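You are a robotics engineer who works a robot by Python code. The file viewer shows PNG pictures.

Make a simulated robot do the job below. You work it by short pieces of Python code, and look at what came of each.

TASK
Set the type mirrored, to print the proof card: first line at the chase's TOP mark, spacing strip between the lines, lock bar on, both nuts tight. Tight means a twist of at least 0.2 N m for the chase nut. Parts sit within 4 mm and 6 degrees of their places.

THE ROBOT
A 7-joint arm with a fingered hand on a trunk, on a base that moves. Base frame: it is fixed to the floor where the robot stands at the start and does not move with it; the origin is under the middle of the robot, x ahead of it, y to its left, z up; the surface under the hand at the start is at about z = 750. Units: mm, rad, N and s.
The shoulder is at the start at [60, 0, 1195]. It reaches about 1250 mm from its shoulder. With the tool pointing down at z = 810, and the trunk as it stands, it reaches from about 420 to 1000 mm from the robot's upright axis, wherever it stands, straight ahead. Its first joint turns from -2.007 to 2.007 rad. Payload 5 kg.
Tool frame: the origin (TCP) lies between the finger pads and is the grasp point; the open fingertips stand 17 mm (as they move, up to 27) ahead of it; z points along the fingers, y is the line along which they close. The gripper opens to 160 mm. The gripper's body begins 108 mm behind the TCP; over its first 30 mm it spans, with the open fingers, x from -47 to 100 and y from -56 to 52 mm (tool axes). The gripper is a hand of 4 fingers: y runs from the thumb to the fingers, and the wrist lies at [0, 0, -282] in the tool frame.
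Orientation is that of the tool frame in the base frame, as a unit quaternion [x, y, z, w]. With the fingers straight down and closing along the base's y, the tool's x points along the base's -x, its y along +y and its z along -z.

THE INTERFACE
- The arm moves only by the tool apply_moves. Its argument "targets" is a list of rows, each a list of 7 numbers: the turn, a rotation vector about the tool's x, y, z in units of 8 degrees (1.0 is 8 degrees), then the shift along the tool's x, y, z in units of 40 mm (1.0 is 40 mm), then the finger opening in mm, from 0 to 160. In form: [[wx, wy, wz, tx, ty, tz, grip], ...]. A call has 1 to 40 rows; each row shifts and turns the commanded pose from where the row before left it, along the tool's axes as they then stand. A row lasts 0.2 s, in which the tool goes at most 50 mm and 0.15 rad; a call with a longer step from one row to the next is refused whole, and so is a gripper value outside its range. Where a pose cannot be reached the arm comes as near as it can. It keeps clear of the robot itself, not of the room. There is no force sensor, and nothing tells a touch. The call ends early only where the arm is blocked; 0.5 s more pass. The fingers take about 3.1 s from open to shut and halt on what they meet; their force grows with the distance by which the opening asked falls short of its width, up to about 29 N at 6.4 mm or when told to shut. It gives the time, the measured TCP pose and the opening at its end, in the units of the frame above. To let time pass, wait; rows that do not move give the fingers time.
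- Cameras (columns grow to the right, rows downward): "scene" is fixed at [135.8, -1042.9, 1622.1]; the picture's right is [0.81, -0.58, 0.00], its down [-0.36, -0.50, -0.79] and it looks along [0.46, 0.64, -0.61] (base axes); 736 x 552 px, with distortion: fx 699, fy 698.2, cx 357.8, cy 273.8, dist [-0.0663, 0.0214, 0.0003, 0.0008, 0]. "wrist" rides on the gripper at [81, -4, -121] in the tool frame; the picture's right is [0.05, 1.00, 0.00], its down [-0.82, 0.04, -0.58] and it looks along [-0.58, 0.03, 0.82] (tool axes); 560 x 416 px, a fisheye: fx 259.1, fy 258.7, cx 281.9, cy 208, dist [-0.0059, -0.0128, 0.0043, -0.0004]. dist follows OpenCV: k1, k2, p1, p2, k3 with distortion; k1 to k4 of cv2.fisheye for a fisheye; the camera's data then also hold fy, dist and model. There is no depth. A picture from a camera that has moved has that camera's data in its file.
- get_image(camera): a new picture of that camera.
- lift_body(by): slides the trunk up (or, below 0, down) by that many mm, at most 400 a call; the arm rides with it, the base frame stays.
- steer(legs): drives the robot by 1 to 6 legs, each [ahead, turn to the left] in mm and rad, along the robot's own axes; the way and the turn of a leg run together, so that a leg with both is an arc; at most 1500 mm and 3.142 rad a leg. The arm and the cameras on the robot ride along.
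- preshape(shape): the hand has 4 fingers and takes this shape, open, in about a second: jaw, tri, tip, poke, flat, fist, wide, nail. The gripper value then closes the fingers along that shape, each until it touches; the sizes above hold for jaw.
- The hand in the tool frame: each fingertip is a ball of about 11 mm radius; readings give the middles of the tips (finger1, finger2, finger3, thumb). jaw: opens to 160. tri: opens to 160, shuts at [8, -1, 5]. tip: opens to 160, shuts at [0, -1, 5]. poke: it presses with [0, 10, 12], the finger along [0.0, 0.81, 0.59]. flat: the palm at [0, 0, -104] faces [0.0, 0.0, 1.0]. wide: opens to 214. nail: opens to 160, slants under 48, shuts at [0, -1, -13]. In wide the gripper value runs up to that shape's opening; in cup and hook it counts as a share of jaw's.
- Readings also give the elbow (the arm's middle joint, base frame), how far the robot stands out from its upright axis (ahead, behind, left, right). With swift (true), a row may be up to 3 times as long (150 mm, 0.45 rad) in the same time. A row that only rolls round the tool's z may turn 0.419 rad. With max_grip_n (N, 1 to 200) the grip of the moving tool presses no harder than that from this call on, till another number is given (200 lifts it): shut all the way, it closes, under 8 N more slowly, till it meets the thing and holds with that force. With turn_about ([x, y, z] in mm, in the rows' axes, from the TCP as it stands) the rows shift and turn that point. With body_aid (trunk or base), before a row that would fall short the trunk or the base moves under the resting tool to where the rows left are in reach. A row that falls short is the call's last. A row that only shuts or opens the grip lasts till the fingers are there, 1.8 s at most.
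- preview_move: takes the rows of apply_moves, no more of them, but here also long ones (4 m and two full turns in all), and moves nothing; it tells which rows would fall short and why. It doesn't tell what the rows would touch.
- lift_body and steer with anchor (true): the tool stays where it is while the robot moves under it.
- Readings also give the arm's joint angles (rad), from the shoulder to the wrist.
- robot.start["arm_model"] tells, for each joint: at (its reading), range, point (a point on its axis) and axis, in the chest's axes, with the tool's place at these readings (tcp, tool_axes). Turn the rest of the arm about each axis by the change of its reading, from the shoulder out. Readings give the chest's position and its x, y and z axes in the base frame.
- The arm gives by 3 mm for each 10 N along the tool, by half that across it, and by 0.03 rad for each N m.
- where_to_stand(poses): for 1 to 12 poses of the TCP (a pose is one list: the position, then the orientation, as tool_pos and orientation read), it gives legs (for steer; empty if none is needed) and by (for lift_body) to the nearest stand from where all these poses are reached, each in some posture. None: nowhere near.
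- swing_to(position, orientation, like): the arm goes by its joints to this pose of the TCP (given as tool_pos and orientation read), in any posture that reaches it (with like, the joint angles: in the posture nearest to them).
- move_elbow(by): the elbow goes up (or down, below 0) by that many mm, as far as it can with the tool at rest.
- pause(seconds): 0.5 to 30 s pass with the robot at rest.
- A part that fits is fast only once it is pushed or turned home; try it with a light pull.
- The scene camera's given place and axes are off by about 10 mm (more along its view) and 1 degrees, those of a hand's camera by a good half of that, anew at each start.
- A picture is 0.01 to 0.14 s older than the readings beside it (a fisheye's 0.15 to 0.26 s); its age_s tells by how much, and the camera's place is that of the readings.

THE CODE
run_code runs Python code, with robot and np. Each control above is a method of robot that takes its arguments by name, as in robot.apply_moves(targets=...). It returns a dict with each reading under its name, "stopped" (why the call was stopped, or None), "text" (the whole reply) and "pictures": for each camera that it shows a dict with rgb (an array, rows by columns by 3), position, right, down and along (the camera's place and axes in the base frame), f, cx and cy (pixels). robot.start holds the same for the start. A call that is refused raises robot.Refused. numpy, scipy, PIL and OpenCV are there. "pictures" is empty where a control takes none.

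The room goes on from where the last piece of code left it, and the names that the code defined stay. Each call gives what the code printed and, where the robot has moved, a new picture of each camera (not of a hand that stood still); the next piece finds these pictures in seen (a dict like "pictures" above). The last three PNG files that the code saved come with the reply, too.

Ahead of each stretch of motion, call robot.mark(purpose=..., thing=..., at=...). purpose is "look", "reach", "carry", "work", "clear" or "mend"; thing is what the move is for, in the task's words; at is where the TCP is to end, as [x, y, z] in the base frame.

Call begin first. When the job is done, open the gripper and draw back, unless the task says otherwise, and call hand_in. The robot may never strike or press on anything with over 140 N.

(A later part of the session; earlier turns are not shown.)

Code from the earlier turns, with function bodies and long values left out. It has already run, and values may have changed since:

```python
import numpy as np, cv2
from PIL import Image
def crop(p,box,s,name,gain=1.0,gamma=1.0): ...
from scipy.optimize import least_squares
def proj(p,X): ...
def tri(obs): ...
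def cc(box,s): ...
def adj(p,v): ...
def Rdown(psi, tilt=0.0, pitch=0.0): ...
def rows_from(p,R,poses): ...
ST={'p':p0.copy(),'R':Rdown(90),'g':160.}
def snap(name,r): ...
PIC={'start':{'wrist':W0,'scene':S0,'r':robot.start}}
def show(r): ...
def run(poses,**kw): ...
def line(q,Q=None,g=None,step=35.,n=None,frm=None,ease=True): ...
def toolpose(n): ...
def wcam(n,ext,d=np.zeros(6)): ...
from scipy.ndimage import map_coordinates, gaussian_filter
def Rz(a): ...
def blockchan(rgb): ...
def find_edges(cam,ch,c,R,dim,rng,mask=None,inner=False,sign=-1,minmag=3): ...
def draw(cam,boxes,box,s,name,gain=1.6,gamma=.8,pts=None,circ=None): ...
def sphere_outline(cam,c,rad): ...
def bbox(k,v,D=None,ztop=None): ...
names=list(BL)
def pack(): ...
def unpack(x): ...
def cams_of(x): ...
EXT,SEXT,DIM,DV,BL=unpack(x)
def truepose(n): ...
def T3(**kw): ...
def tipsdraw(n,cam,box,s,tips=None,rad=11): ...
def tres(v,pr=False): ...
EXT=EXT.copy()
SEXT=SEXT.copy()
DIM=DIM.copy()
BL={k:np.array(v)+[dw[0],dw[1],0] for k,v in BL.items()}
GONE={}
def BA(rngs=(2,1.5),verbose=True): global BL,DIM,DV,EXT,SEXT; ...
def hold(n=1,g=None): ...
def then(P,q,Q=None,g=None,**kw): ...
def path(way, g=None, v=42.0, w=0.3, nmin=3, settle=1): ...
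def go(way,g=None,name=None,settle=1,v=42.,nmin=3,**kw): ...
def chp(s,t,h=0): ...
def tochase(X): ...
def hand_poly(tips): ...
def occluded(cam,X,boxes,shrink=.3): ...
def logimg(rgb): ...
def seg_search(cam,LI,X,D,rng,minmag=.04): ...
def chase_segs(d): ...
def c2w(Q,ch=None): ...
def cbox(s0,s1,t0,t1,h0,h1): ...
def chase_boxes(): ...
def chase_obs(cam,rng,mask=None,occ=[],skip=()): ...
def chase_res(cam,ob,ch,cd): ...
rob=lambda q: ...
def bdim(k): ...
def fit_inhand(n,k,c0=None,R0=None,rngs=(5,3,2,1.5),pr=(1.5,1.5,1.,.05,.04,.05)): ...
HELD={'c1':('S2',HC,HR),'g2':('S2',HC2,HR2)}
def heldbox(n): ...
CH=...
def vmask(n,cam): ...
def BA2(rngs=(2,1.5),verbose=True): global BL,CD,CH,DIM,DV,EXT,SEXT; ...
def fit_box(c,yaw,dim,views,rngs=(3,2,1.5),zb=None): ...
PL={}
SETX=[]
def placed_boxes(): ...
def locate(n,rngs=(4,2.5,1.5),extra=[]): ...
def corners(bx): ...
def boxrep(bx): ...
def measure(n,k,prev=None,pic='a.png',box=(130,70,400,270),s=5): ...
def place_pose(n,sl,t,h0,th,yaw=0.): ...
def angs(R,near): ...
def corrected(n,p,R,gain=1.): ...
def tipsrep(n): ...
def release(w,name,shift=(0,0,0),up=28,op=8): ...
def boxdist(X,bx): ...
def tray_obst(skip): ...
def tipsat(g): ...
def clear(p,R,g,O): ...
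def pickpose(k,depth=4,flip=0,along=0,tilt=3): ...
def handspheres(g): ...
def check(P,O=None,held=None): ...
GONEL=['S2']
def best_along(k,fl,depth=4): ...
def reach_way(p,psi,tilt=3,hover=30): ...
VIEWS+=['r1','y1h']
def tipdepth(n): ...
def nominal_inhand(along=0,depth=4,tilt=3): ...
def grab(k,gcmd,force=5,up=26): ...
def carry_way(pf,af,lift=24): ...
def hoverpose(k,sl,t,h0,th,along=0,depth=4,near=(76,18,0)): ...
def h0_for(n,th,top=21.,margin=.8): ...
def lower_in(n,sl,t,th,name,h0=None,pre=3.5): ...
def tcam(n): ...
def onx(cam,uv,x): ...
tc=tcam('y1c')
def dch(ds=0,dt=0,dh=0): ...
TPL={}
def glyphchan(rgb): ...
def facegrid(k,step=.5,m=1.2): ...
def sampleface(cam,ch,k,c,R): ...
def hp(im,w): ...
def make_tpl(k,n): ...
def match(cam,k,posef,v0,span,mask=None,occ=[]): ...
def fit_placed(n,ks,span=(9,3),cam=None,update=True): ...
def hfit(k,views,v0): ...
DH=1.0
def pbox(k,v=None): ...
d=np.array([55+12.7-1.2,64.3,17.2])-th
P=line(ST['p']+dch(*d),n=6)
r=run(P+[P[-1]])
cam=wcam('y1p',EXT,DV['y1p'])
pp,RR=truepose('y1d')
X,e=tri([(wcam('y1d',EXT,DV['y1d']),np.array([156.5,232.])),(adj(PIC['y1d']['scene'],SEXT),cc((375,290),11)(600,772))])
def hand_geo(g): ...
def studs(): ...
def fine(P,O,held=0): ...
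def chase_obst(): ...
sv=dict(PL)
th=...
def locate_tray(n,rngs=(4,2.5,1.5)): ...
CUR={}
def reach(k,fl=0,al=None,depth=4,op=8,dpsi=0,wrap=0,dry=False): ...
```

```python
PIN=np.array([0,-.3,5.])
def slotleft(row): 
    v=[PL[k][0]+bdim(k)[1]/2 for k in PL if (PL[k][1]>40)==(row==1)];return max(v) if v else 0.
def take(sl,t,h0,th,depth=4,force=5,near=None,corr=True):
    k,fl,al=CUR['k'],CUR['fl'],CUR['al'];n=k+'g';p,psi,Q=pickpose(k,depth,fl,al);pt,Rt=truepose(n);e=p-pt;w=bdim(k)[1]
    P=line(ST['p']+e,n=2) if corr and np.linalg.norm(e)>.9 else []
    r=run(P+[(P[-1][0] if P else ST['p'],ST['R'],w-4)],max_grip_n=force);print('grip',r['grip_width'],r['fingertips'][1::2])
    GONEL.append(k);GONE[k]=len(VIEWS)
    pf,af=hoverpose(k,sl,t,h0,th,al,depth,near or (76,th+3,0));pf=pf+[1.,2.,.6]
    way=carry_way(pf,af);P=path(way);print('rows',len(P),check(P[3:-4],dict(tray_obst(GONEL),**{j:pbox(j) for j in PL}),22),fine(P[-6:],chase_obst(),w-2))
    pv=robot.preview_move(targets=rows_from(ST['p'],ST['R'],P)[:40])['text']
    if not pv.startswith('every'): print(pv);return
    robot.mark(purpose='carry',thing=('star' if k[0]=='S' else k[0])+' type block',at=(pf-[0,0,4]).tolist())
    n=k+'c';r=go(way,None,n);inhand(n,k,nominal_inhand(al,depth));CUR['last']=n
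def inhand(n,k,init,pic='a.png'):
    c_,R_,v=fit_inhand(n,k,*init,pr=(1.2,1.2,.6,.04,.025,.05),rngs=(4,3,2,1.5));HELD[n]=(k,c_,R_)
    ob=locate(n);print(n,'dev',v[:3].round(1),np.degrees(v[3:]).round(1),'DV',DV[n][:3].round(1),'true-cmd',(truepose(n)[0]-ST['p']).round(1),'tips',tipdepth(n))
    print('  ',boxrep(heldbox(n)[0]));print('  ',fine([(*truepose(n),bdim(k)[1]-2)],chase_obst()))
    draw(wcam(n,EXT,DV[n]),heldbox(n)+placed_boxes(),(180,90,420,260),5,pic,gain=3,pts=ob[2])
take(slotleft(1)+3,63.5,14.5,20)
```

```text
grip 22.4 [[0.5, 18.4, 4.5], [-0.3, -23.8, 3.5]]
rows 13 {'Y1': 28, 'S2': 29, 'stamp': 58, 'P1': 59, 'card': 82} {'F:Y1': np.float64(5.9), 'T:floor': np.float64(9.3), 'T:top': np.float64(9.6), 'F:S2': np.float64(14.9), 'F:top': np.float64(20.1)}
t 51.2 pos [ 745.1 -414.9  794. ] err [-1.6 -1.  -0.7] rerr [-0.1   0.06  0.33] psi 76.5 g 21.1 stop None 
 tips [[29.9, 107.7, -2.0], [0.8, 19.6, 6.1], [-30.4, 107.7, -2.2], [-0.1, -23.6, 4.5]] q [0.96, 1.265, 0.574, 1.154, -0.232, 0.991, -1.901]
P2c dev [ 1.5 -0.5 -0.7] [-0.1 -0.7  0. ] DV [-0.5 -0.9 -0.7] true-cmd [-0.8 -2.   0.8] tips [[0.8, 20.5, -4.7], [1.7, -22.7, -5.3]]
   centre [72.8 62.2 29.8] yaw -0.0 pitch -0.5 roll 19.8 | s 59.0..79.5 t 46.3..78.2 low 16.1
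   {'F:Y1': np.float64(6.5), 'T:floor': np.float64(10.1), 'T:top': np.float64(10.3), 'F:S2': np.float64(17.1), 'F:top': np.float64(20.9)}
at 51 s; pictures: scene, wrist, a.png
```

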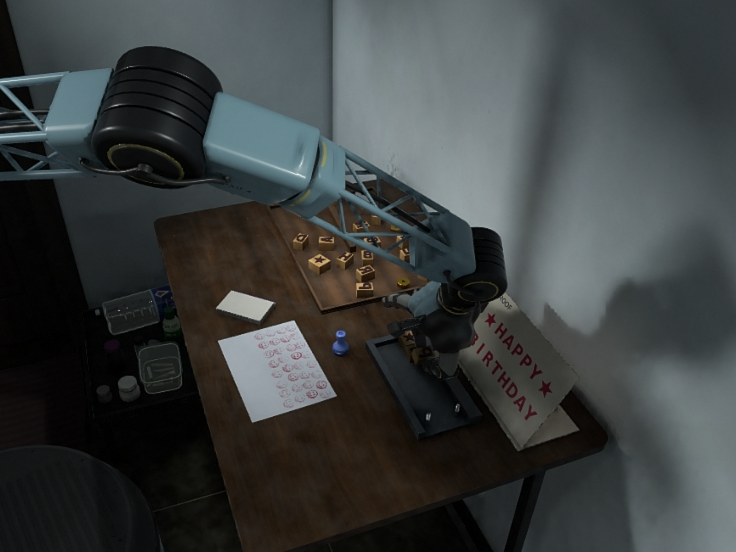

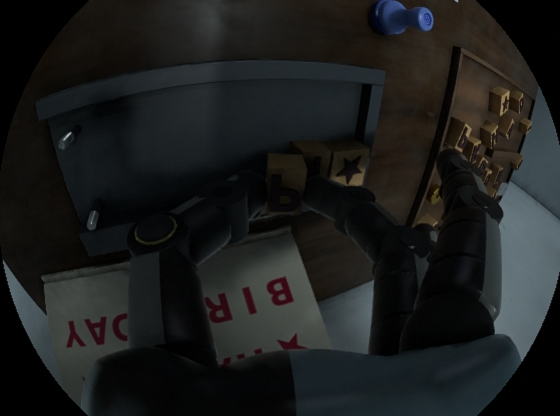

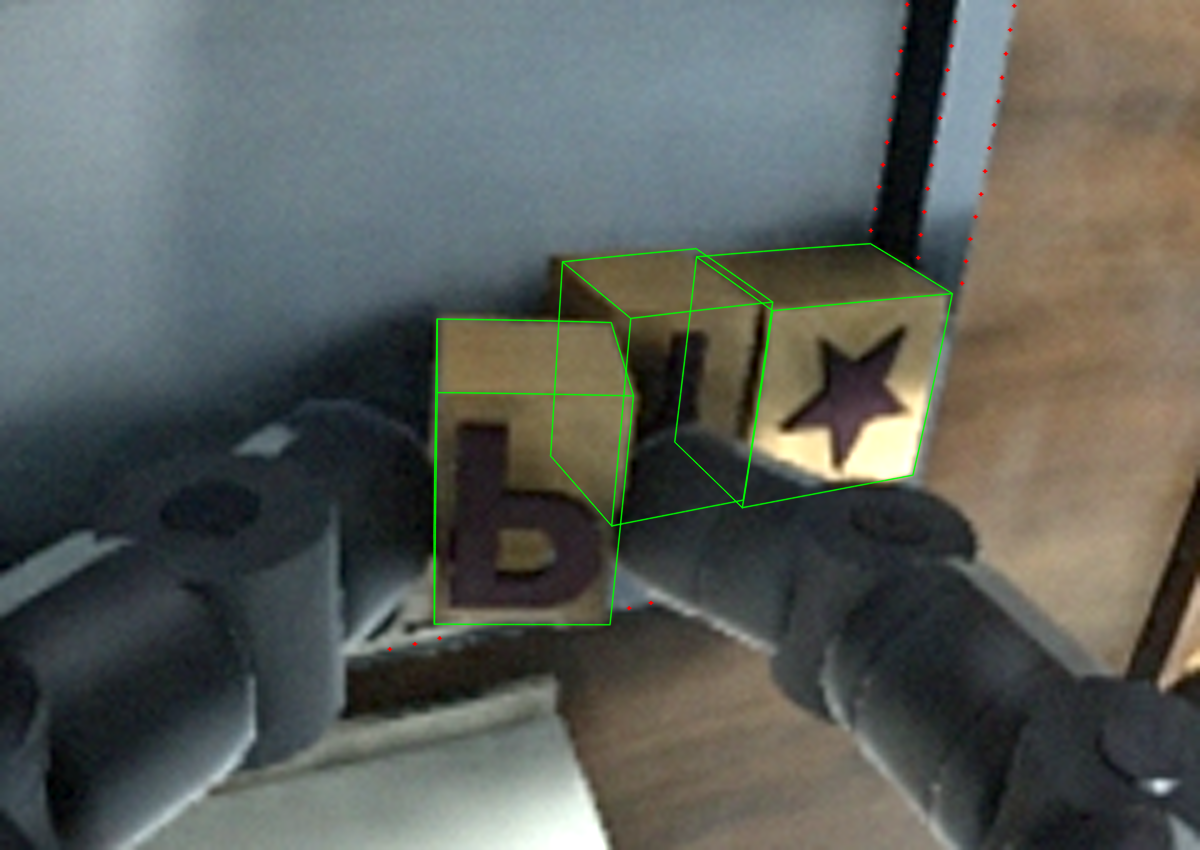

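```python
def thumb_tool(g): return np.array([0,-g/2-13.4,4.])
def solve_h0(n,sl,t,th,need=1.0,lo=3):
    k=HELD[n][0];w=bdim(k)[1];O=chase_obst()
    for h0 in np.arange(lo,30,.5):
        p,R=place_pose(n,sl,t,h0,th)
        if min(fine([(p,R,w-2),(p,R,w+8)],O).values())>=need: return h0
def lower(sl,t,th,h0=None,name=None):
    n=CUR['last'];k=HELD[n][0];h0=solve_h0(n,sl,t,th) if h0 is None else h0
    p,R=corrected(n,*place_pose(n,sl,t,h0,th));a=angs(R,ST['ang']);n2=name or k+'d';print('h0',h0)
    r=go([(p,*a)],name=n2,v=5);HELD[n2]=HELD[n];locate(n2);CUR['last']=n2;print('  ',boxrep(heldbox(n2)[0]),fine([(*truepose(n2),bdim(k)[1]-2)],chase_obst()))
def drop_push(s_right,t,op=9,over=1.0,hmax=20.5,back=5,push=True,dh=0):
    n=CUR['last'];k=HELD[n][0];w=bdim(k)[1];g=w+op;pt,Rt=truepose(n);c=tochase(heldbox(n)[0][0])
    P=[(ST['p'],ST['R'],g)]*2;p=ST['p']
    if push:
        th=tochase(pt+Rt@thumb_tool(g));d=np.array([s_right+12.7-over,t,min(th[2]+dh,hmax)])-th;print('thumb',th.round(1),'push',d.round(1))
        p=ST['p']+dch(*d);P=then(P,p,n=4);P+=[P[-1]]
        P=then(P,p+dch(back,0,0),n=2)
    robot.mark(purpose='work',thing=('star' if k[0]=='S' else k[0])+' type block',at=p.tolist())
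    r=run(P+[P[-1]]);show(r);n2=k+'p';snap(n2,r);PL[k]=np.array([s_right-w/2 if push else c[0],c[1],0]);locate(n2)
    row=[j for j in PL if (PL[j][1]>40)==(c[1]>40)];fit_placed(n2,row[::-1],(6,3));print(tipsrep(n2)[1::2])
    cam=wcam(n2,EXT,DV[n2]);draw(cam,placed_boxes(),(180,90,460,260),5,'a.png',gain=3)
fit_placed('P2c',['Y1','S2'],(4,3))
lower(slotleft(1)+1.5,63.6,20)
drop_push(77,64.2)
```

```text
Y1 s 36.5..58.4 t 62.0 yaw -7.1  ncc 0.55 seen 0.57 (poor)
  S2 s 0.4..33.3 t 63.7 yaw -0.2  ncc 0.90 seen 0.82
h0 11.0
t 52.5 pos [ 747.3 -412.5  789.1] err [-1.4 -0.4 -0.3] rerr [-0.09  0.03 -0.28] psi 75.7 g 21.5 stop None 
 tips [[29.0, 109.6, -4.3], [0.8, 19.6, 6.1], [-30.0, 109.8, -4.5], [-0.1, -23.6, 4.5]] q [0.953, 1.279, 0.571, 1.138, -0.229, 0.997, -1.894]
   centre [71.2 63.7 24.3] yaw -0.5 pitch -0.2 roll 20.1 | s 57.2..78.0 t 47.8..79.7 low 10.6 {'F:Y1': np.float64(1.1), 'T:floor': np.float64(4.4), 'T:top': np.float64(5.7), 'F:S2': np.float64(13.8), 'F:top': np.float64(15.6)}
thumb [99.4 65.1 19.8] push [-10.7  -0.9   0. ]
t 55.6 pos [ 748.4 -406.8  790.2] err [-0.8 -0.4  0.8] rerr [-0.09  0.03 -0.28] psi 75.7 g 30.1 stop None 
 tips [[30.0, 124.3, -14.6], [0.3, 26.0, 7.1], [-30.3, 124.5, -15.5], [0.7, -27.6, 4.9]] q [0.951, 1.272, 0.571, 1.154, -0.229, 0.986, -1.887]
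  P2 s 56.0..77.8 t 63.2 yaw 0.9  ncc 0.79 seen 1.00
  Y1 s 33.6..55.4 t 62.2 yaw -0.8  ncc 0.83 seen 0.85
  S2 s 0.6..33.4 t 63.9 yaw 1.0  ncc 0.89 seen 0.56
[[40.4, 63.9, 37.7], [90.7, 63.2, 18.8]]
at 56 s; pictures: scene, wrist, a.png
```

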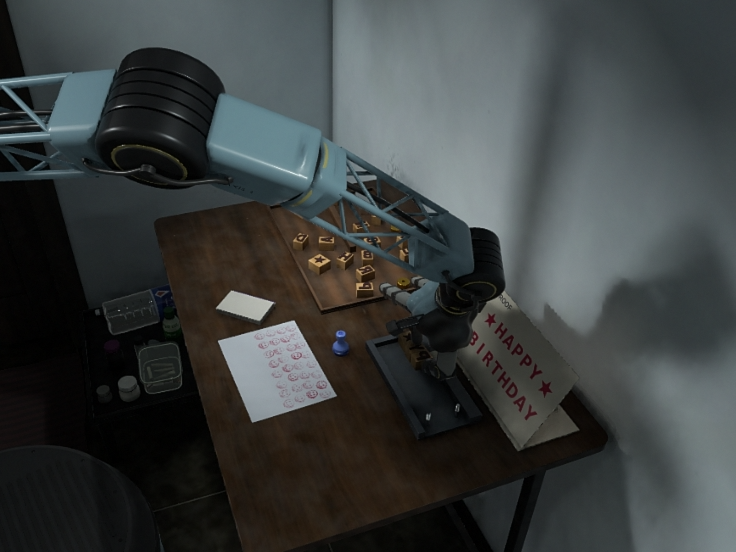

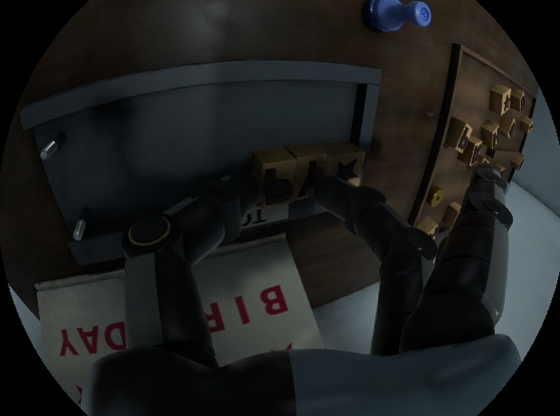

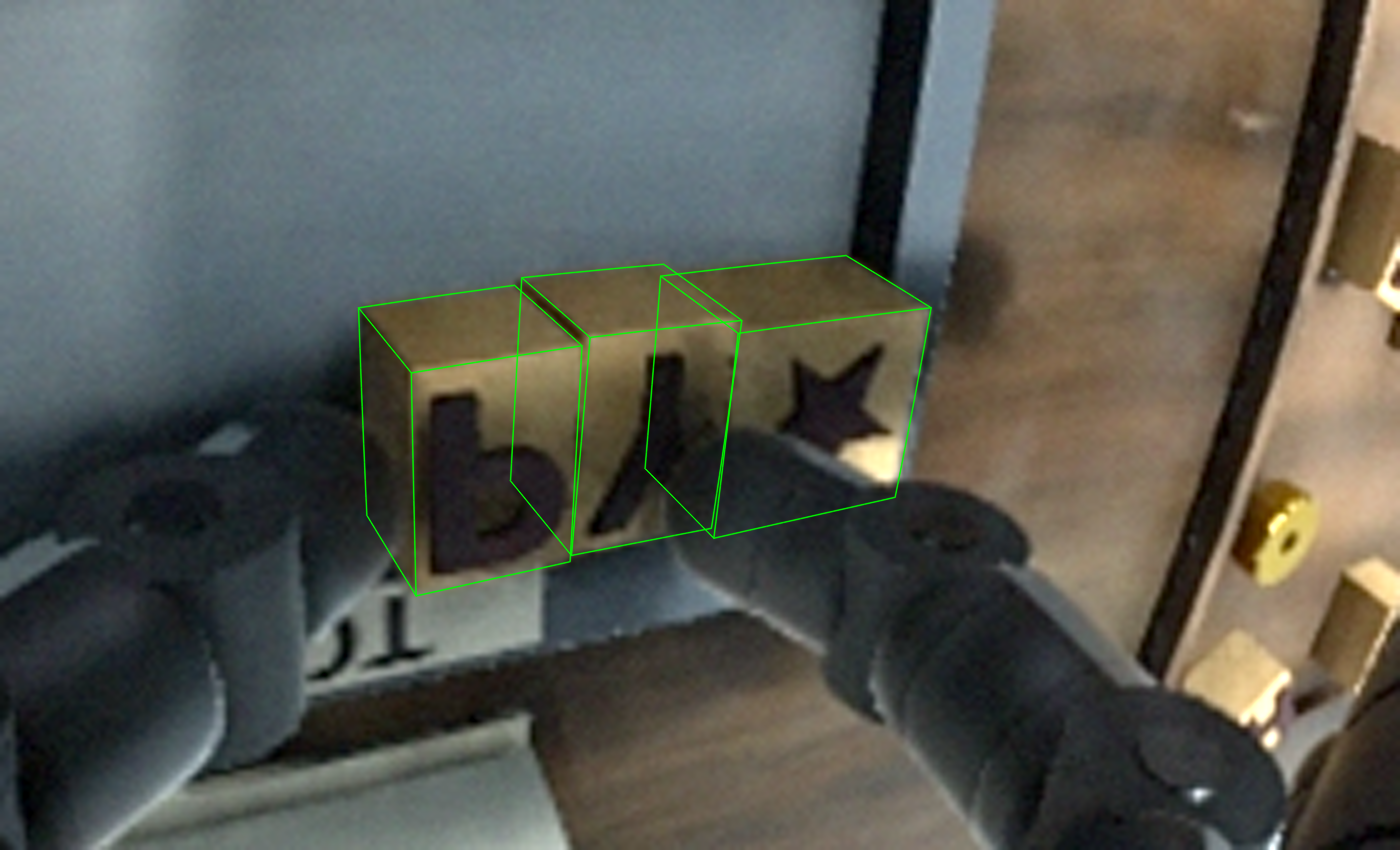

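```python
def reach(k,fl=0,al=None,depth=4,op=8,dpsi=0,wrap=0,dry=False,back=3.5):
    al=best_along(k,fl) if al is None else al
    p,psi,Q=pickpose(k,depth,fl,al);psi+=dpsi+wrap;g=bdim(k)[1]+op;pc=p.copy()
    a0=ST['ang'];p0_=ST['p'];top=pc+[0,0,24];up=p0_+dch(back,0,2);up2=p0_+dch(back+2,-2,28);da=psi-a0[0]
    A=p0_+(top-p0_)*.3;A[2]=830;Bq=p0_+(top-p0_)*.85;Bq[2]=822
    way=[(up2,a0[0],a0[1]*.9,a0[2]*.8),(A,a0[0]+da*(.14 if da<-70 else .3),a0[1]*.45+1.5),(Bq,a0[0]+da*.92,3),(top,psi,3),(pc,psi,3)]
    sv=dict(ST);P0=[(up,ST['R'],ST['g'])];ST['p']=up;P=path(way,[ST['g']]*2+[g]);ST.update(p=sv['p']);P=P0+P
    pv=robot.preview_move(targets=rows_from(ST['p'],ST['R'],P)[:40])['text']
    print(k,'along',al,'psi',round(psi),'rows',len(P),check(P[3:-4],tray_obst(GONEL+[k])),'|',fine(P[-6:],tray_obst(GONEL+[k])),'|',fine(P[:5],chase_obst()))
    if dry or not pv.startswith('every'): print(pv);return
    robot.mark(purpose='reach',thing=('star' if k[0]=='S' else k[0])+' type block',at=p.tolist())
    n=k+'g';r=run(P);ST['ang']=ST['ang_next'];show(r);snap(n,r);m=locate_tray(n);pt,Rt=truepose(n);c,Rb,d=bbox(k,BL[k])
    if fl: Rb=Rb@Rz(180)
    CUR.update(k=k,fl=fl,al=al,inh=(Rt.T@(c-pt),Rt.T@Rb));HELD['nom']=(k,*CUR['inh']);PIC['nom']=PIC[n]
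    print('pts',m,'DV',DV[n][:3].round(1),'true-want',(pt-p).round(1),'tips in block',tipdepth('nom'))
    cam=wcam(n,EXT,DV[n]);draw(cam,[bbox(j,BL[j]) for j in names if j not in GONEL],(180,100,400,270),5,'b.png',gain=2.2,circ=[sphere_outline(cam,pt+Rt@np.array(r['fingertips'][i]),a) for i,a in((1,10),(3,13))])
    TPL[k]=sampleface(cam,glyphchan(cam['rgb']),k,c,Rb)[0]
    return np.abs(pt-p).max()<3.2
def fine(P,O,held=0):
    best={}
    for p,R,g in P:
        for nm,G in zip('TF',hand_geo(max(g,held))):
            X=p+np.array([a for a,_ in G])@R.T;a=np.array([a for _,a in G])
            for k,b in O.items(): best[nm+':'+k]=min(best.get(nm+':'+k,1e9),(boxdist(X,b)-a).min())
    return {k:round(float(v),1) for k,v in sorted(best.items(),key=lambda kv:kv[1])[:4]}
reach('P1',dry=True);reach('P1',al=-5,dry=True)
```

```text
P1 along 3 psi 59 rows 12 {'R': 50, 'H1': 53, 'B': 55, 'nut0': 66, 'S1': 68} | {'F:R': -2.3, 'F:B': 35.1, 'F:H1': 43.2, 'T:R': 50.0} | {'T:P2': 2.4, 'T:floor': 3.7, 'F:Y1': 4.9, 'T:top': 5.9}
every row is in reach
fingertips at the last pose, as now bent (base frame): [[819.0, -71.0, 797.0], [795.0, -170.0, 770.0], [870.0, -102.0, 797.0], [767.0, -216.0, 770.0]]
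P1 along -5 psi 59 rows 12 {'R': 49, 'H1': 53, 'B': 53, 'S1': 64, 'nut0': 70} | {'F:R': -4.1, 'F:B': 35.7, 'F:H1': 38.2, 'T:R': 49.7} | {'T:P2': 2.4, 'T:floor': 3.7, 'F:Y1': 4.9, 'T:top': 5.9}
every row is in reach
fingertips at the last pose, as now bent (base frame): [[812.0, -67.0, 797.0], [788.0, -166.0, 770.0], [863.0, -98.0, 797.0], [760.0, -212.0, 770.0]]
at 56 s; pictures: scene, wrist
```

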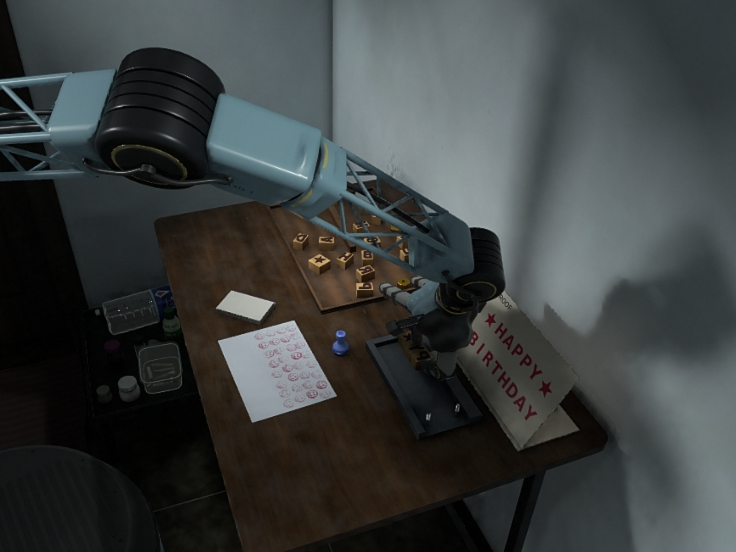

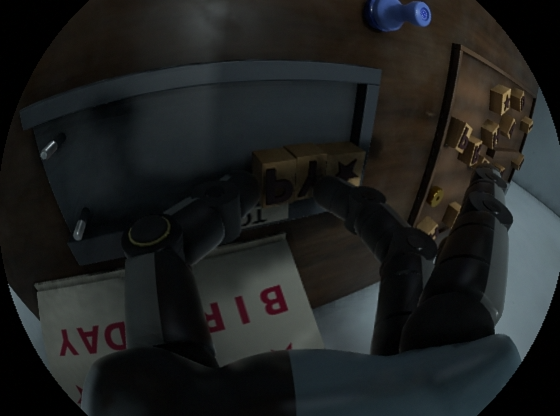

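```python
def scan(k,gone,fl=0,als=(-10,-7,-4,0,4,7,10),op=8,tilt=3):
    O=tray_obst(gone+[k]);o_=[]
    for al in als:
        p,psi,Q=pickpose(k,4,fl,al,tilt);f=fine([(p+[0,0,z],Q,bdim(k)[1]+op) for z in(0,5,10)],O);kk=list(f)[0];o_.append('%d:%s %.1f'%(al,kk,f[kk]))
    print(k,fl,op,tilt,o_)
scan('P1',GONEL);scan('P1',GONEL,op=6);scan('P1',GONEL,op=7,tilt=7)
gone=GONEL+['P1']
for k in['A1','H1','S1','strip','Y2','A2','D','H2','T','R','I','B']:
    if k!='strip':
        for fl in((0,1) if k[0] in'H' or k=='Y2' else(0,)): scan(k,gone,fl,als=(-6,-3,0,3,6))
    gone=gone+[k]
```

```text
P1 0 8 3 ['-10:F:R -1.4', '-7:F:R -3.3', '-4:F:R -4.3', '0:F:R -3.5', '4:F:R -2.0', '7:F:R -1.1', '10:F:R -0.1']
P1 0 6 3 ['-10:F:R -0.8', '-7:F:R -2.6', '-4:F:R -3.4', '0:F:R -2.7', '4:F:R -1.5', '7:F:R -0.5', '10:F:R 0.6']
P1 0 7 7 ['-10:F:R 0.1', '-7:F:R -1.5', '-4:F:R -2.3', '0:F:R -1.6', '4:F:R -0.1', '7:F:R 1.2', '10:F:R 2.3']
A1 0 8 3 ['-6:F:S1 13.9', '-3:F:S1 12.2', '0:F:S1 10.6', '3:F:S1 9.2', '6:F:S1 8.2']
H1 0 8 3 ['-6:T:R 4.6', '-3:T:B 2.5', '0:T:B -0.2', '3:T:B -2.8', '6:T:B -5.2']
H1 1 8 3 ['-6:T:S1 5.0', '-3:F:B 5.6', '0:F:B 2.9', '3:F:B 0.3', '6:F:B -2.0']
S1 0 8 3 ['-6:T:D 17.6', '-3:T:D 18.7', '0:T:D 20.0', '3:T:D 21.5', '6:T:D 23.2']
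Y2 0 8 3 ['-6:T:bar -0.1', '-3:T:bar 2.5', '0:T:bar 5.1', '3:T:bar 7.8', '6:T:bar 10.4']
Y2 1 8 3 ['-6:F:bar 3.4', '-3:F:bar 6.0', '0:F:bar 8.5', '3:F:bar 11.0', '6:T:nut1 9.5']
A2 0 8 3 ['-6:T:bar 24.1', '-3:T:bar 27.0', '0:T:bar 30.0', '3:F:I 32.4', '6:F:I 30.7']
D 0 8 3 ['-6:F:B 71.9', '-3:F:B 72.0', '0:F:B 72.2', '3:F:B 72.6', '6:F:B 73.0']
H2 0 8 3 ['-6:F:E 18.4', '-3:F:E 16.6', '0:F:E 14.9', '3:F:E 13.4', '6:F:E 11.9']
H2 1 8 3 ['-6:T:E 17.0', '-3:T:E 15.3', '0:T:E 13.7', '3:T:E 12.1', '6:T:E 10.4']
T 0 8 3 ['-6:T:E -2.1', '-3:T:E -0.9', '0:T:E 0.9', '3:F:nut1 2.3', '6:F:nut1 2.4']
R 0 8 3 ['-6:F:B 10.3', '-3:F:B 7.4', '0:F:B 4.4', '3:F:B 1.6', '6:F:B -1.2']
I 0 8 3 ['-6:T:bar 72.9', '-3:T:bar 74.3', '0:T:bar 75.8', '3:T:bar 77.2', '6:T:bar 78.6']
B 0 8 3 ['-6:T:E 22.2', '-3:T:E 21.6', '0:T:E 21.1', '3:T:E 20.6', '6:T:E 20.1']
at 56 s; pictures: none, as the robot has not moved
```

```python
O=tray_obst(GONEL+['P1'])
for al in(-9,-7,5,7):
    o_=[]
    for dps in(-15,-10,-5,0,5,10,15):
        p,psi,Q=pickpose('P1',3.5,0,al,4);Q2=Rdown(psi+dps,4);p=p+Q@PIN-Q2@PIN
        f=fine([(p+[0,0,z],Q2,29) for z in(0,5,10)],O);o_.append('%d: %.1f'%(dps,list(f.values())[0]))
    print(al,o_)
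```

```text
-9 ['-15: -2.2', '-10: -2.9', '-5: -2.6', '0: -1.3', '5: 0.6', '10: 2.9', '15: 5.3']
-7 ['-15: -1.5', '-10: -2.8', '-5: -3.2', '0: -2.4', '5: -0.8', '10: 1.2', '15: 3.6']
5 ['-15: 3.1', '-10: 1.6', '-5: 0.4', '0: -0.6', '5: -1.5', '10: -2.3', '15: -2.5']
7 ['-15: 3.9', '-10: 2.4', '-5: 1.1', '0: 0.0', '5: -0.8', '10: -1.5', '15: -2.1']
at 56 s; pictures: none, as the robot has not moved
```

```python
DPS={'P1':-13}
def pickpose(k,depth=4,flip=0,along=0,tilt=3):
    b=BL[k];psi=(b[2]+90+180*flip+170)%360-170+DPS.get(k,0);Q=Rdown(psi,tilt)
    return np.array([b[0],b[1],DIM[4]-depth])+Rz(b[2])@[along,0,0]-Q@PIN,psi,Q
print(reach('P1',al=5))
```

```text
P1 along 5 psi 46 rows 12 {'B': 53, 'R': 54, 'E': 59, 'H1': 59, 'nut0': 62} | {'F:R': 1.5, 'F:B': 36.2, 'F:nut0': 42.6, 'T:R': 49.1} | {'T:P2': 2.4, 'T:floor': 3.7, 'F:Y1': 4.9, 'T:top': 5.9}
t 58.1 pos [ 783.  -193.8  780.8] err [-1.  -0.6  4.6] rerr [-0.49  0.41 -0.04] psi 46.2 g 30.5 stop None 
 tips [[30.0, 124.3, -14.6], [-0.2, 24.8, 6.3], [-30.3, 124.5, -15.5], [-0.8, -27.1, 3.4]] q [0.403, 1.033, 0.19, 1.522, -0.229, 0.586, -0.922]
pts 277 DV [-0.8 -0.   1.9] true-want [-0.9 -1.1  6.5] tips in block [[10.6, 23.0, 2.2], [-0.5, -27.8, 2.9]]
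False
at 58 s; pictures: scene, wrist, b.png
```

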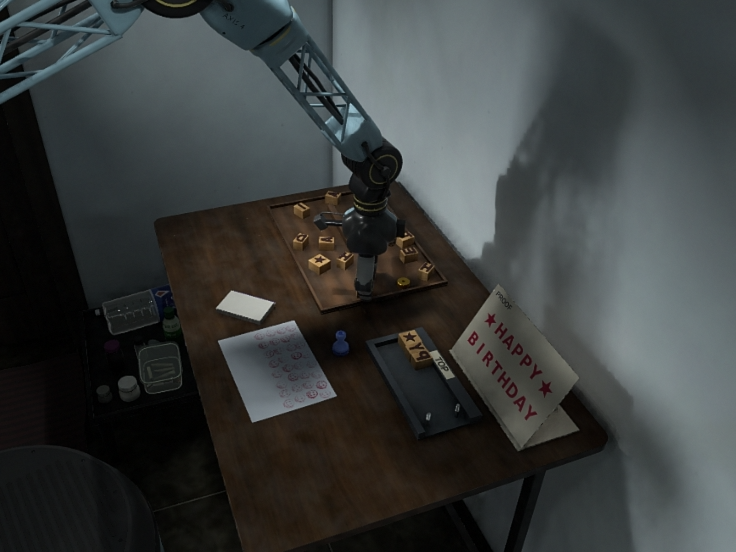

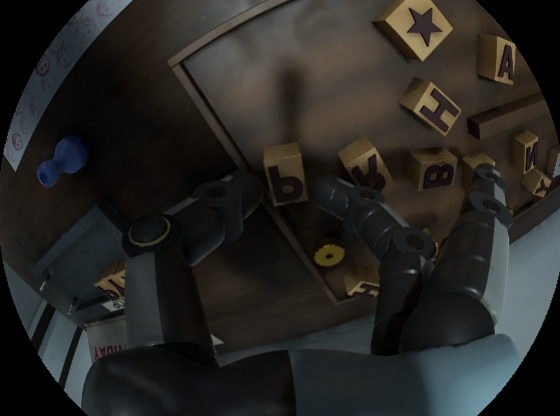

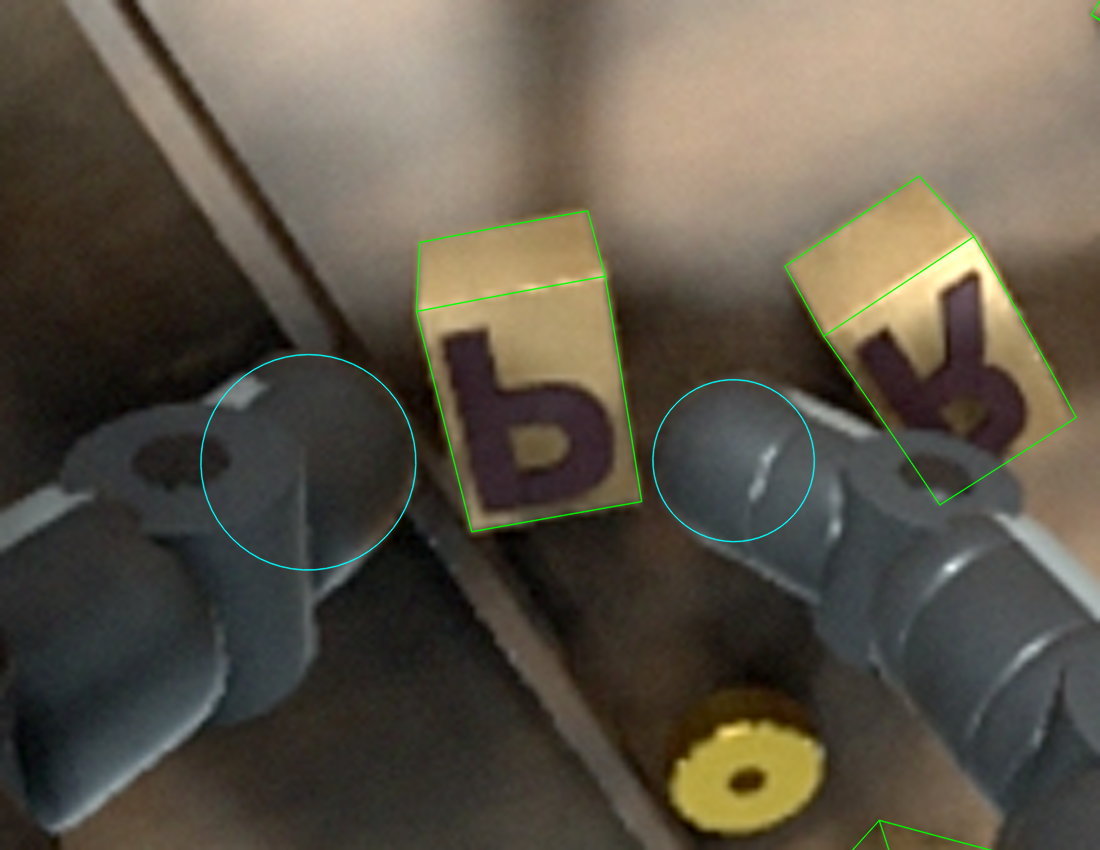

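```python
r=robot.pause(seconds=.5);show(r);snap('P1g',r);locate_tray('P1g');pt,Rt=truepose('P1g');print(DV['P1g'].round(3),pt-ST['p'])
print([(pt+Rt@np.array(t)).round(1) for t in r['fingertips']])
crop(PIC['P1g']['scene'],(325,240,415,320),12,'a.png',2.5,.7)
```

```text
t 58.6 pos [ 783.3 -193.5  780.8] err [-0.7 -0.3  4.6] rerr [-0.59  0.46 -0.04] psi 46.2 g 30.5 stop None 
 tips [[30.0, 124.3, -14.6], [-0.2, 24.8, 6.3], [-30.3, 124.5, -15.5], [0.2, -27.3, 3.7]] q [0.4, 1.033, 0.187, 1.52, -0.23, 0.59, -0.92]
[ 0.546 -0.807  0.83  -0.002 -0.    -0.001] [-0.44892816 -0.65094742  6.12067841]
[array([847.3, -83.7, 801.4]), array([ 801. , -175.9,  776.9]), array([ 891. , -125.2,  802.4]), array([ 764.7, -213.4,  777.7])]
at 59 s; pictures: scene, wrist, a.png
```

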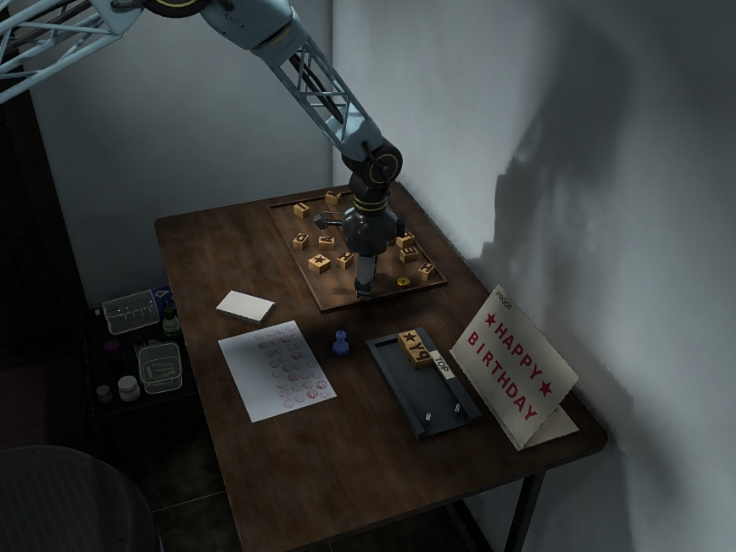

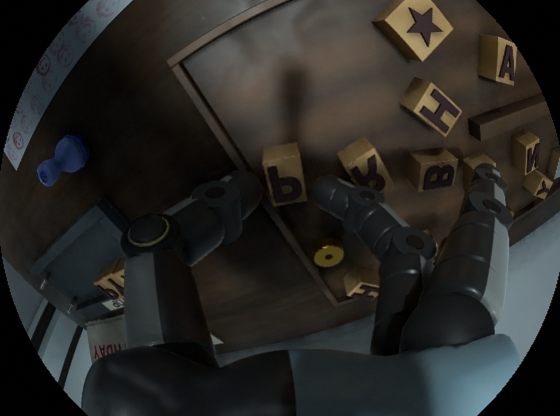

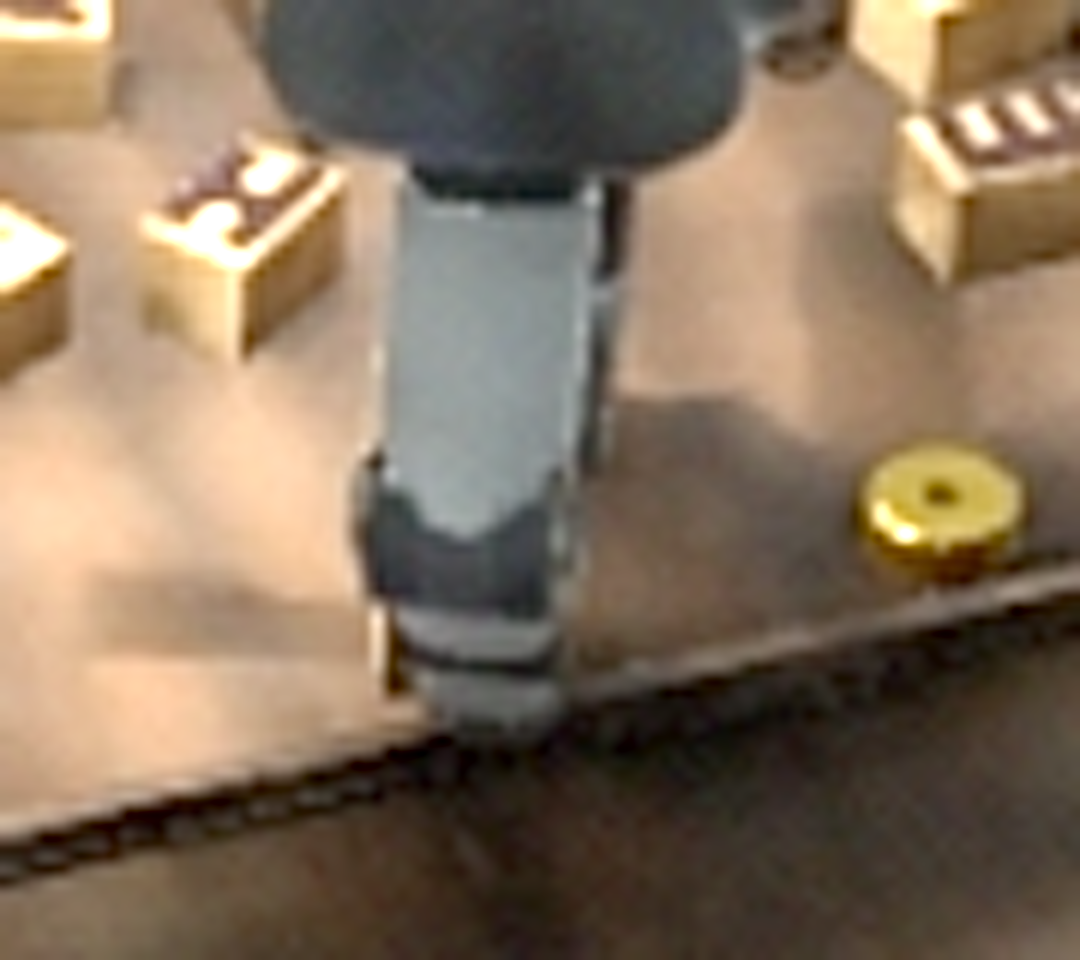

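```python
def tray_segs(v):
    x,y,a,L,W,th,zt=v;Rr=Rz(a);f=lambda u,w,z:np.array([x,y,0])+Rr@np.array([u,w,z]);zf=DIM[4]-DIM[3]
    o_=[]
    for i,z in((0,zt),(th,zt),(th,zf)):
        C=[f(i,i,z),f(L-i,i,z),f(L-i,W-i,z),f(i,W-i,z)];o_+=[(C[j],C[(j+1)%4]) for j in range(4)]
    return np.array(o_)
def rim_boxes(v):
    x,y,a,L,W,th,zt=v;Rr=Rz(a);f=lambda u,w:np.array([x,y,(zt+750)/2])+Rr@np.array([u,w,0]);h=zt-750
    return [(f(L/2,th/2),Rr,np.array([L,th,h])),(f(L/2,W-th/2),Rr,np.array([L,th,h])),(f(th/2,W/2),Rr,np.array([th,W,h])),(f(L-th/2,W/2),Rr,np.array([th,W,h]))]
TRAY=np.array([678,-190,-14,270,400,6,761.])
vs=['m1','h1','h2','y1h','P2g','P1g','c1']
for rng in(8,6,4,3,2):
    ob=[]
    for n in vs:
        cam=wcam(n,EXT,DV[n]);S=tray_segs(TRAY);F=np.tile(np.linspace(.04,.96,40),12);J=np.repeat(np.arange(12),40);X=S[J,0]+(S[J,1]-S[J,0])*F[:,None];D=S[J,1]-S[J,0];D/=np.linalg.norm(D,axis=1,keepdims=True)
        ok,uv,nn=seg_search(cam,logimg(cam['rgb']),X,D,rng if rng<4 else rng/2);u0=proj(cam,X)
        ok&=(np.linalg.norm(X-cam['position'],axis=1)<330)&~occluded(cam,X,rim_boxes(TRAY))&~occluded(cam,X,[bbox(k,BL[k]) for k in names],-1)&(u0[:,1]>3)&(map_coordinates(hand_poly(PIC[n]['r']['fingertips']),[u0[:,1],u0[:,0]],order=0,mode='nearest')==0)
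        ob.append((cam,J[ok],F[ok],uv[ok],nn[ok]))
    def res(v):
        S=tray_segs(v);return np.concatenate([rob(((proj(c,S[J,0]+(S[J,1]-S[J,0])*F[:,None])-uv)*nn).sum(1)/.6) for c,J,F,uv,nn in ob])
    TRAY=least_squares(res,TRAY).x
print('tray',TRAY.round(1))
draw(wcam('P1g',EXT,DV['P1g']),rim_boxes(TRAY),(150,0,400,310),4,'b.png',gain=2.2)
_to=tray_obst
def tray_obst(skip):
    O=_to(skip);O.update({'rim%d'%i:b for i,b in enumerate(rim_boxes(TRAY))});return O
print('now',fine([(pt,Rt,30)],tray_obst(GONEL+['P1'])))
for al,dp in((0,0),(2,-5),(3,-8)):
    DPS['P1']=dp;p,psi,Q=pickpose('P1',-2.6,0,al,3);print(al,dp,p.round(1),fine([(p,Q,30),(p,Q,20)],tray_obst(GONEL+['P1'])))
```

```text
tray [ 677.4 -191.1  -14.   270.1  399.7    5.4  761.4]
now {'T:rim0': 1.9, 'F:R': 5.2, 'F:rim0': 32.1, 'F:B': 39.9}
0 0 [ 779.7 -190.6  782.8] {'T:rim0': -1.1, 'F:R': 0.5, 'F:rim0': 32.1, 'F:B': 39.5}
2 -5 [ 781.4 -191.7  782.8] {'T:rim0': -1.1, 'F:R': 2.3, 'F:rim0': 31.0, 'F:B': 39.6}
3 -8 [ 782.3 -192.2  782.8] {'T:rim0': -1.1, 'F:R': 3.3, 'F:rim0': 30.3, 'F:B': 39.9}
at 59 s; pictures: b.png
```

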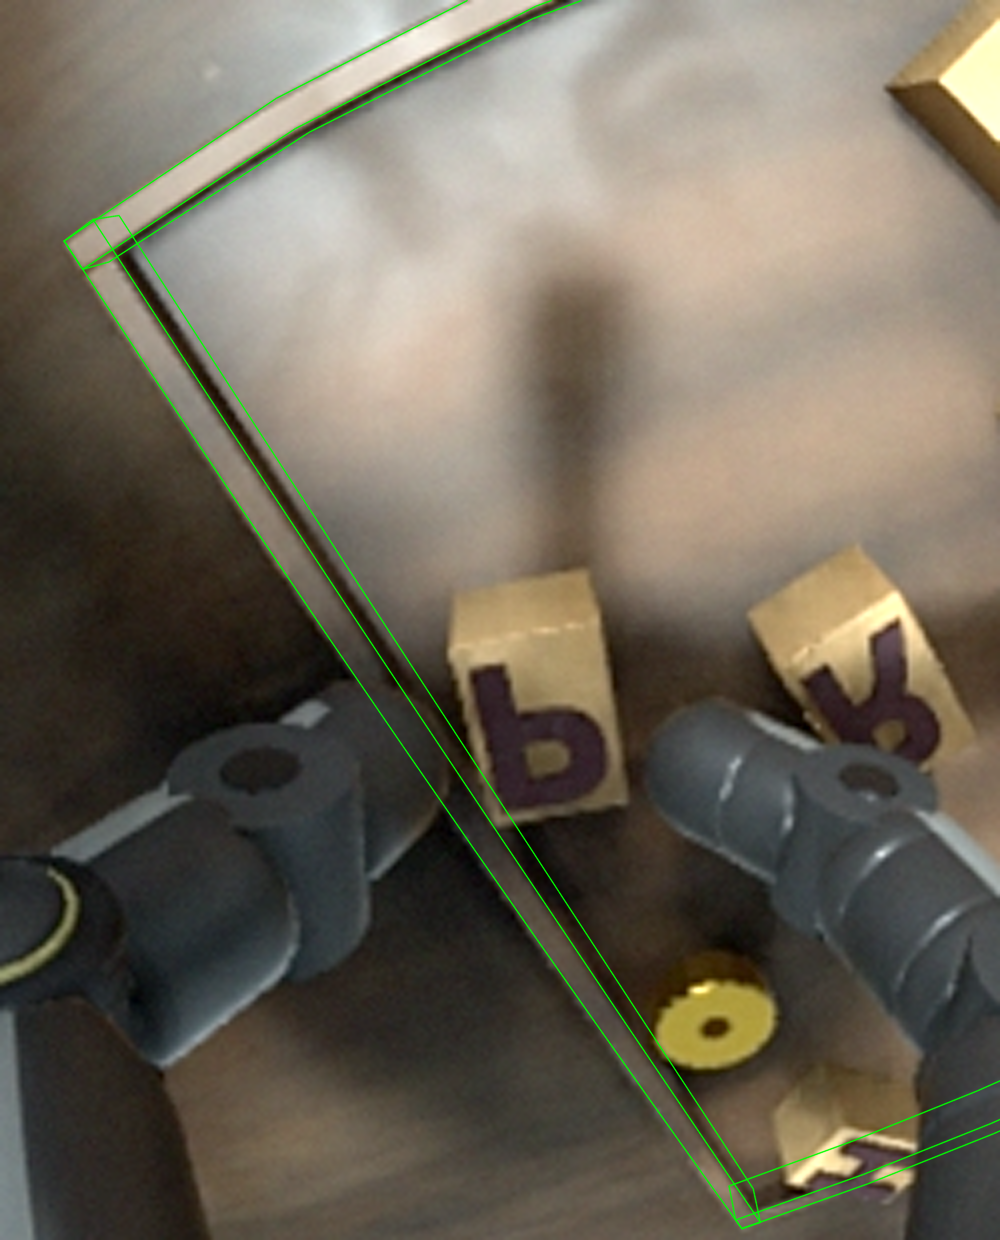

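```python
DPS['P1']=-5;p,psi,Q=pickpose('P1',-2.2,0,2,3)
robot.mark(purpose='mend',thing='P type block',at=p.tolist())
P=path([(ST['p']+[0,0,5.5],*ST['ang']),(p+[.4,.4,-.3],psi,3)],30,v=8);ST['ang']=ST['ang_next']
r=run(P);show(r);snap('P1g',r);locate_tray('P1g');pt,Rt=truepose('P1g');c,Rb,d=bbox('P1',BL['P1']);HELD['nom']=('P1',Rt.T@(c-pt),Rt.T@Rb);PIC['nom']=PIC['P1g'];print((pt-p).round(1),tipdepth('nom'))
init=HELD['nom'][1:]
P=hold(1,16);P=then(P,ST['p']+[0,0,20],n=4);r=run(P+[P[-1]],max_grip_n=5);show(r);snap('P1l',r);GONEL.append('P1');GONE['P1']=len(VIEWS)
c_,R_,v=fit_inhand('P1l','P1',*init,pr=(2,2,1.5,.06,.15,.1),rngs=(6,4,3,2,1.5));HELD['P1l']=('P1',c_,R_);print(v[:3].round(1),np.degrees(v[3:]).round(1),tipdepth('P1l'))
draw(wcam('P1l',EXT),heldbox('P1l'),(200,120,380,260),7,'a.png',gain=2.2);
```

```text
t 60.0 pos [ 781.7 -190.5  783.5] err [-0.1  0.8  1.4] rerr [-0.28  0.22 -0.35] psi 53.9 g 27.9 stop None 
 tips [[30.0, 124.3, -14.6], [-0.2, 24.8, 6.3], [-30.3, 124.5, -15.5], [0.1, -26.7, 3.7]] q [0.431, 1.031, 0.229, 1.529, -0.271, 0.597, -1.03]
[-0.4 -0.1  1.4] [[4.2, 24.7, 3.3], [-0.8, -26.6, 3.6]]
t 62.0 pos [ 781.7 -191.3  800.5] err [-0.1 -0.  -1.6] rerr [ 0.05  0.12 -0.24] psi 54.0 g 19.4 stop None 
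 tips [[30.3, 108.8, -2.9], [-0.1, 17.9, 6.0], [-30.2, 108.6, -3.0], [-0.2, -23.8, 3.6]] q [0.438, 1.004, 0.237, 1.541, -0.267, 0.611, -1.035]
[ 0.3 -1.3 -1.4] [0.  0.7 3.9] [[2.4, 19.4, 2.0], [1.5, -22.4, 2.4]]
at 62 s; pictures: scene, wrist, a.png
```

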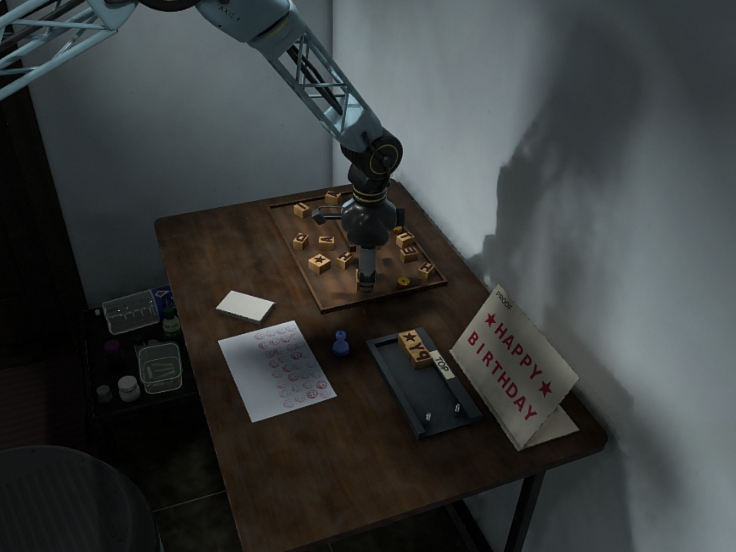

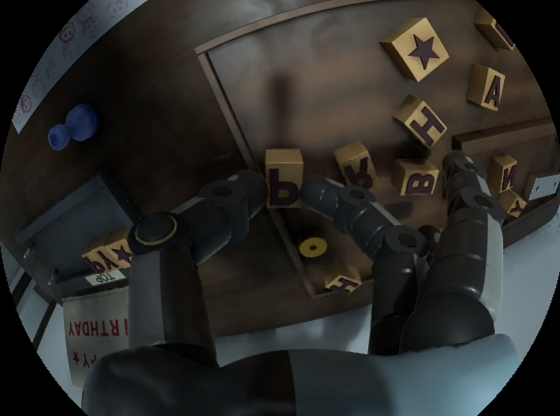

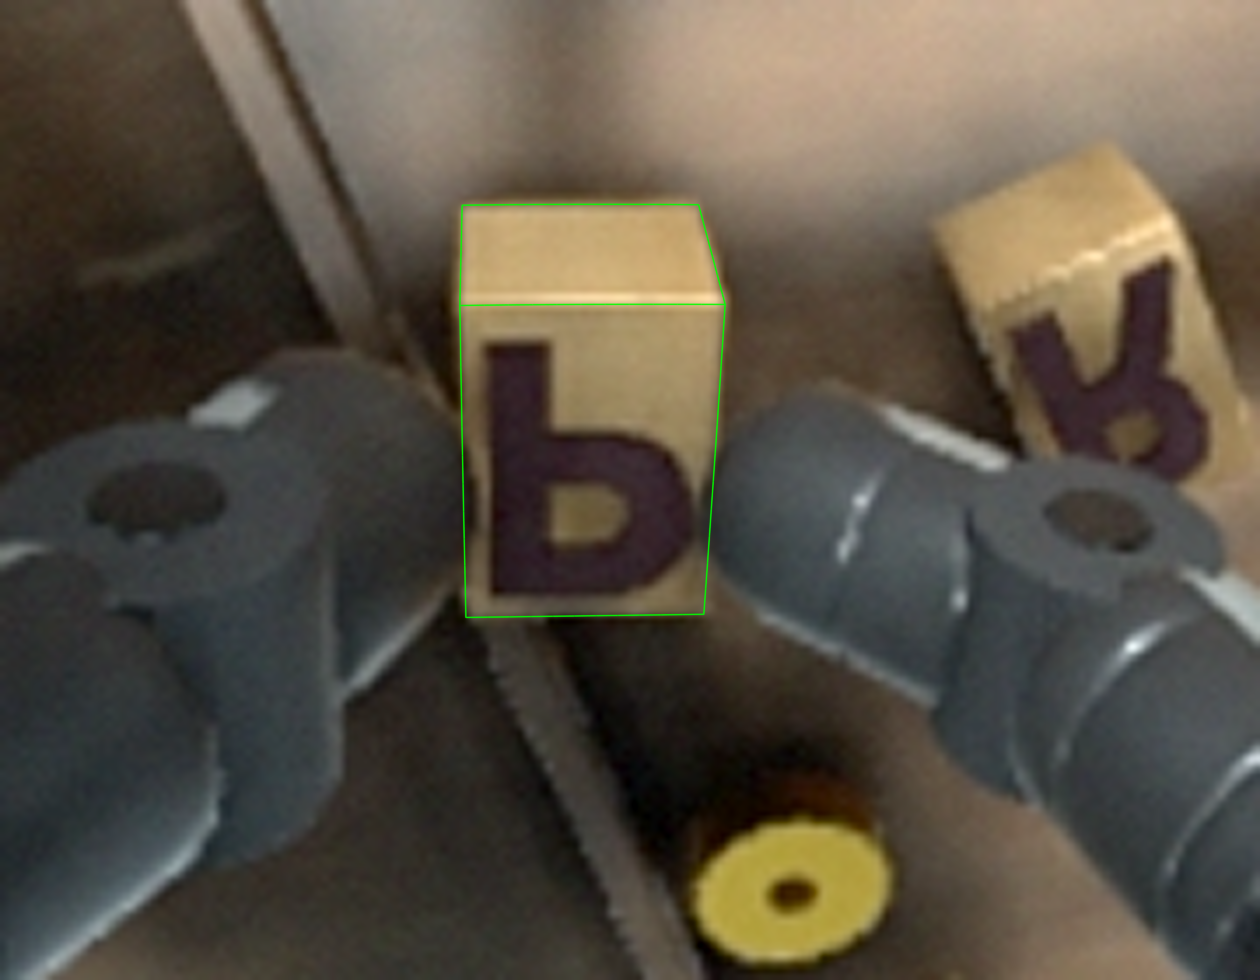

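```python
def carry_from(n,sl,t,h0,th):
    k=HELD[n][0];w=bdim(k)[1];pf,R=place_pose(n,sl,t,h0,th);af=angs(R,(76,th+3,0));pf=pf+[1.,2.,.3]
    way=carry_way(pf,af)[1:];P=path(way);print('rows',len(P),check(P[2:-4],dict(tray_obst(GONEL),**{j:pbox(j) for j in PL}),22),fine(P[-6:],chase_obst(),w-2))
    robot.mark(purpose='carry',thing=('star' if k[0]=='S' else k[0])+' type block',at=(pf-[0,0,6]).tolist())
    m=k+'c';r=go(way,None,m);inhand(m,k,HELD[n][1:]);CUR['last']=m
TPL['P1']=sampleface(wcam('P1l',EXT),glyphchan(PIC['P1l']['wrist']['rgb']),'P1',*heldbox('P1l')[0][:2])[0];TPL['P2']=TPL['P1']
carry_from('P1l',slotleft(1)+3,63.5,14,15)
a=PIC['P1l']['wrist']['rgb'][130:230,240:330];b=PIC['P1c']['wrist']['rgb'][130:230,240:330]
Image.fromarray(np.hstack([draw(PIC[n]['wrist'],[],(240,130,330,230),8,None,gain=g_) for n,g_ in(('P1l',2),('P1c',3.5))])).save('b.png')
```

```text
rows 10 {'P2': 30, 'S2': 31, 'Y1': 31, 'rim0': 57, 'R': 67} {'F:P2': 8.6, 'T:top': 11.4, 'T:floor': 16.1, 'F:Y1': 16.5}
t 64.5 pos [ 741.5 -435.1  798.6] err [-1.8  0.2 -1.2] rerr [ 0.22 -0.13  0.17] psi 74.9 g 19.5 stop None 
 tips [[29.4, 106.8, -1.9], [-0.1, 17.9, 6.0], [-30.4, 108.0, -1.5], [-0.2, -23.8, 3.6]] q [0.944, 1.234, 0.532, 1.171, -0.269, 0.949, -1.847]
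P1c dev [ 0.3  0.1 -0.5] [ 0.6 -1.7 -1.2] DV [-0.2 -1.9 -0.5] true-cmd [-1.1 -2.  -1.2] tips [[3.5, 19.0, 1.6], [1.7, -22.7, 1.6]]
   centre [94.1 63.1 26.5] yaw 0.9 pitch -1.9 roll 14.5 | s 80.6..102.3 t 47.2..79.5 low 13.1
   {'F:P2': 7.4, 'T:top': 11.5, 'T:floor': 14.8, 'F:Y1': 17.8}
at 64 s; pictures: scene, wrist, a.png, b.png
```

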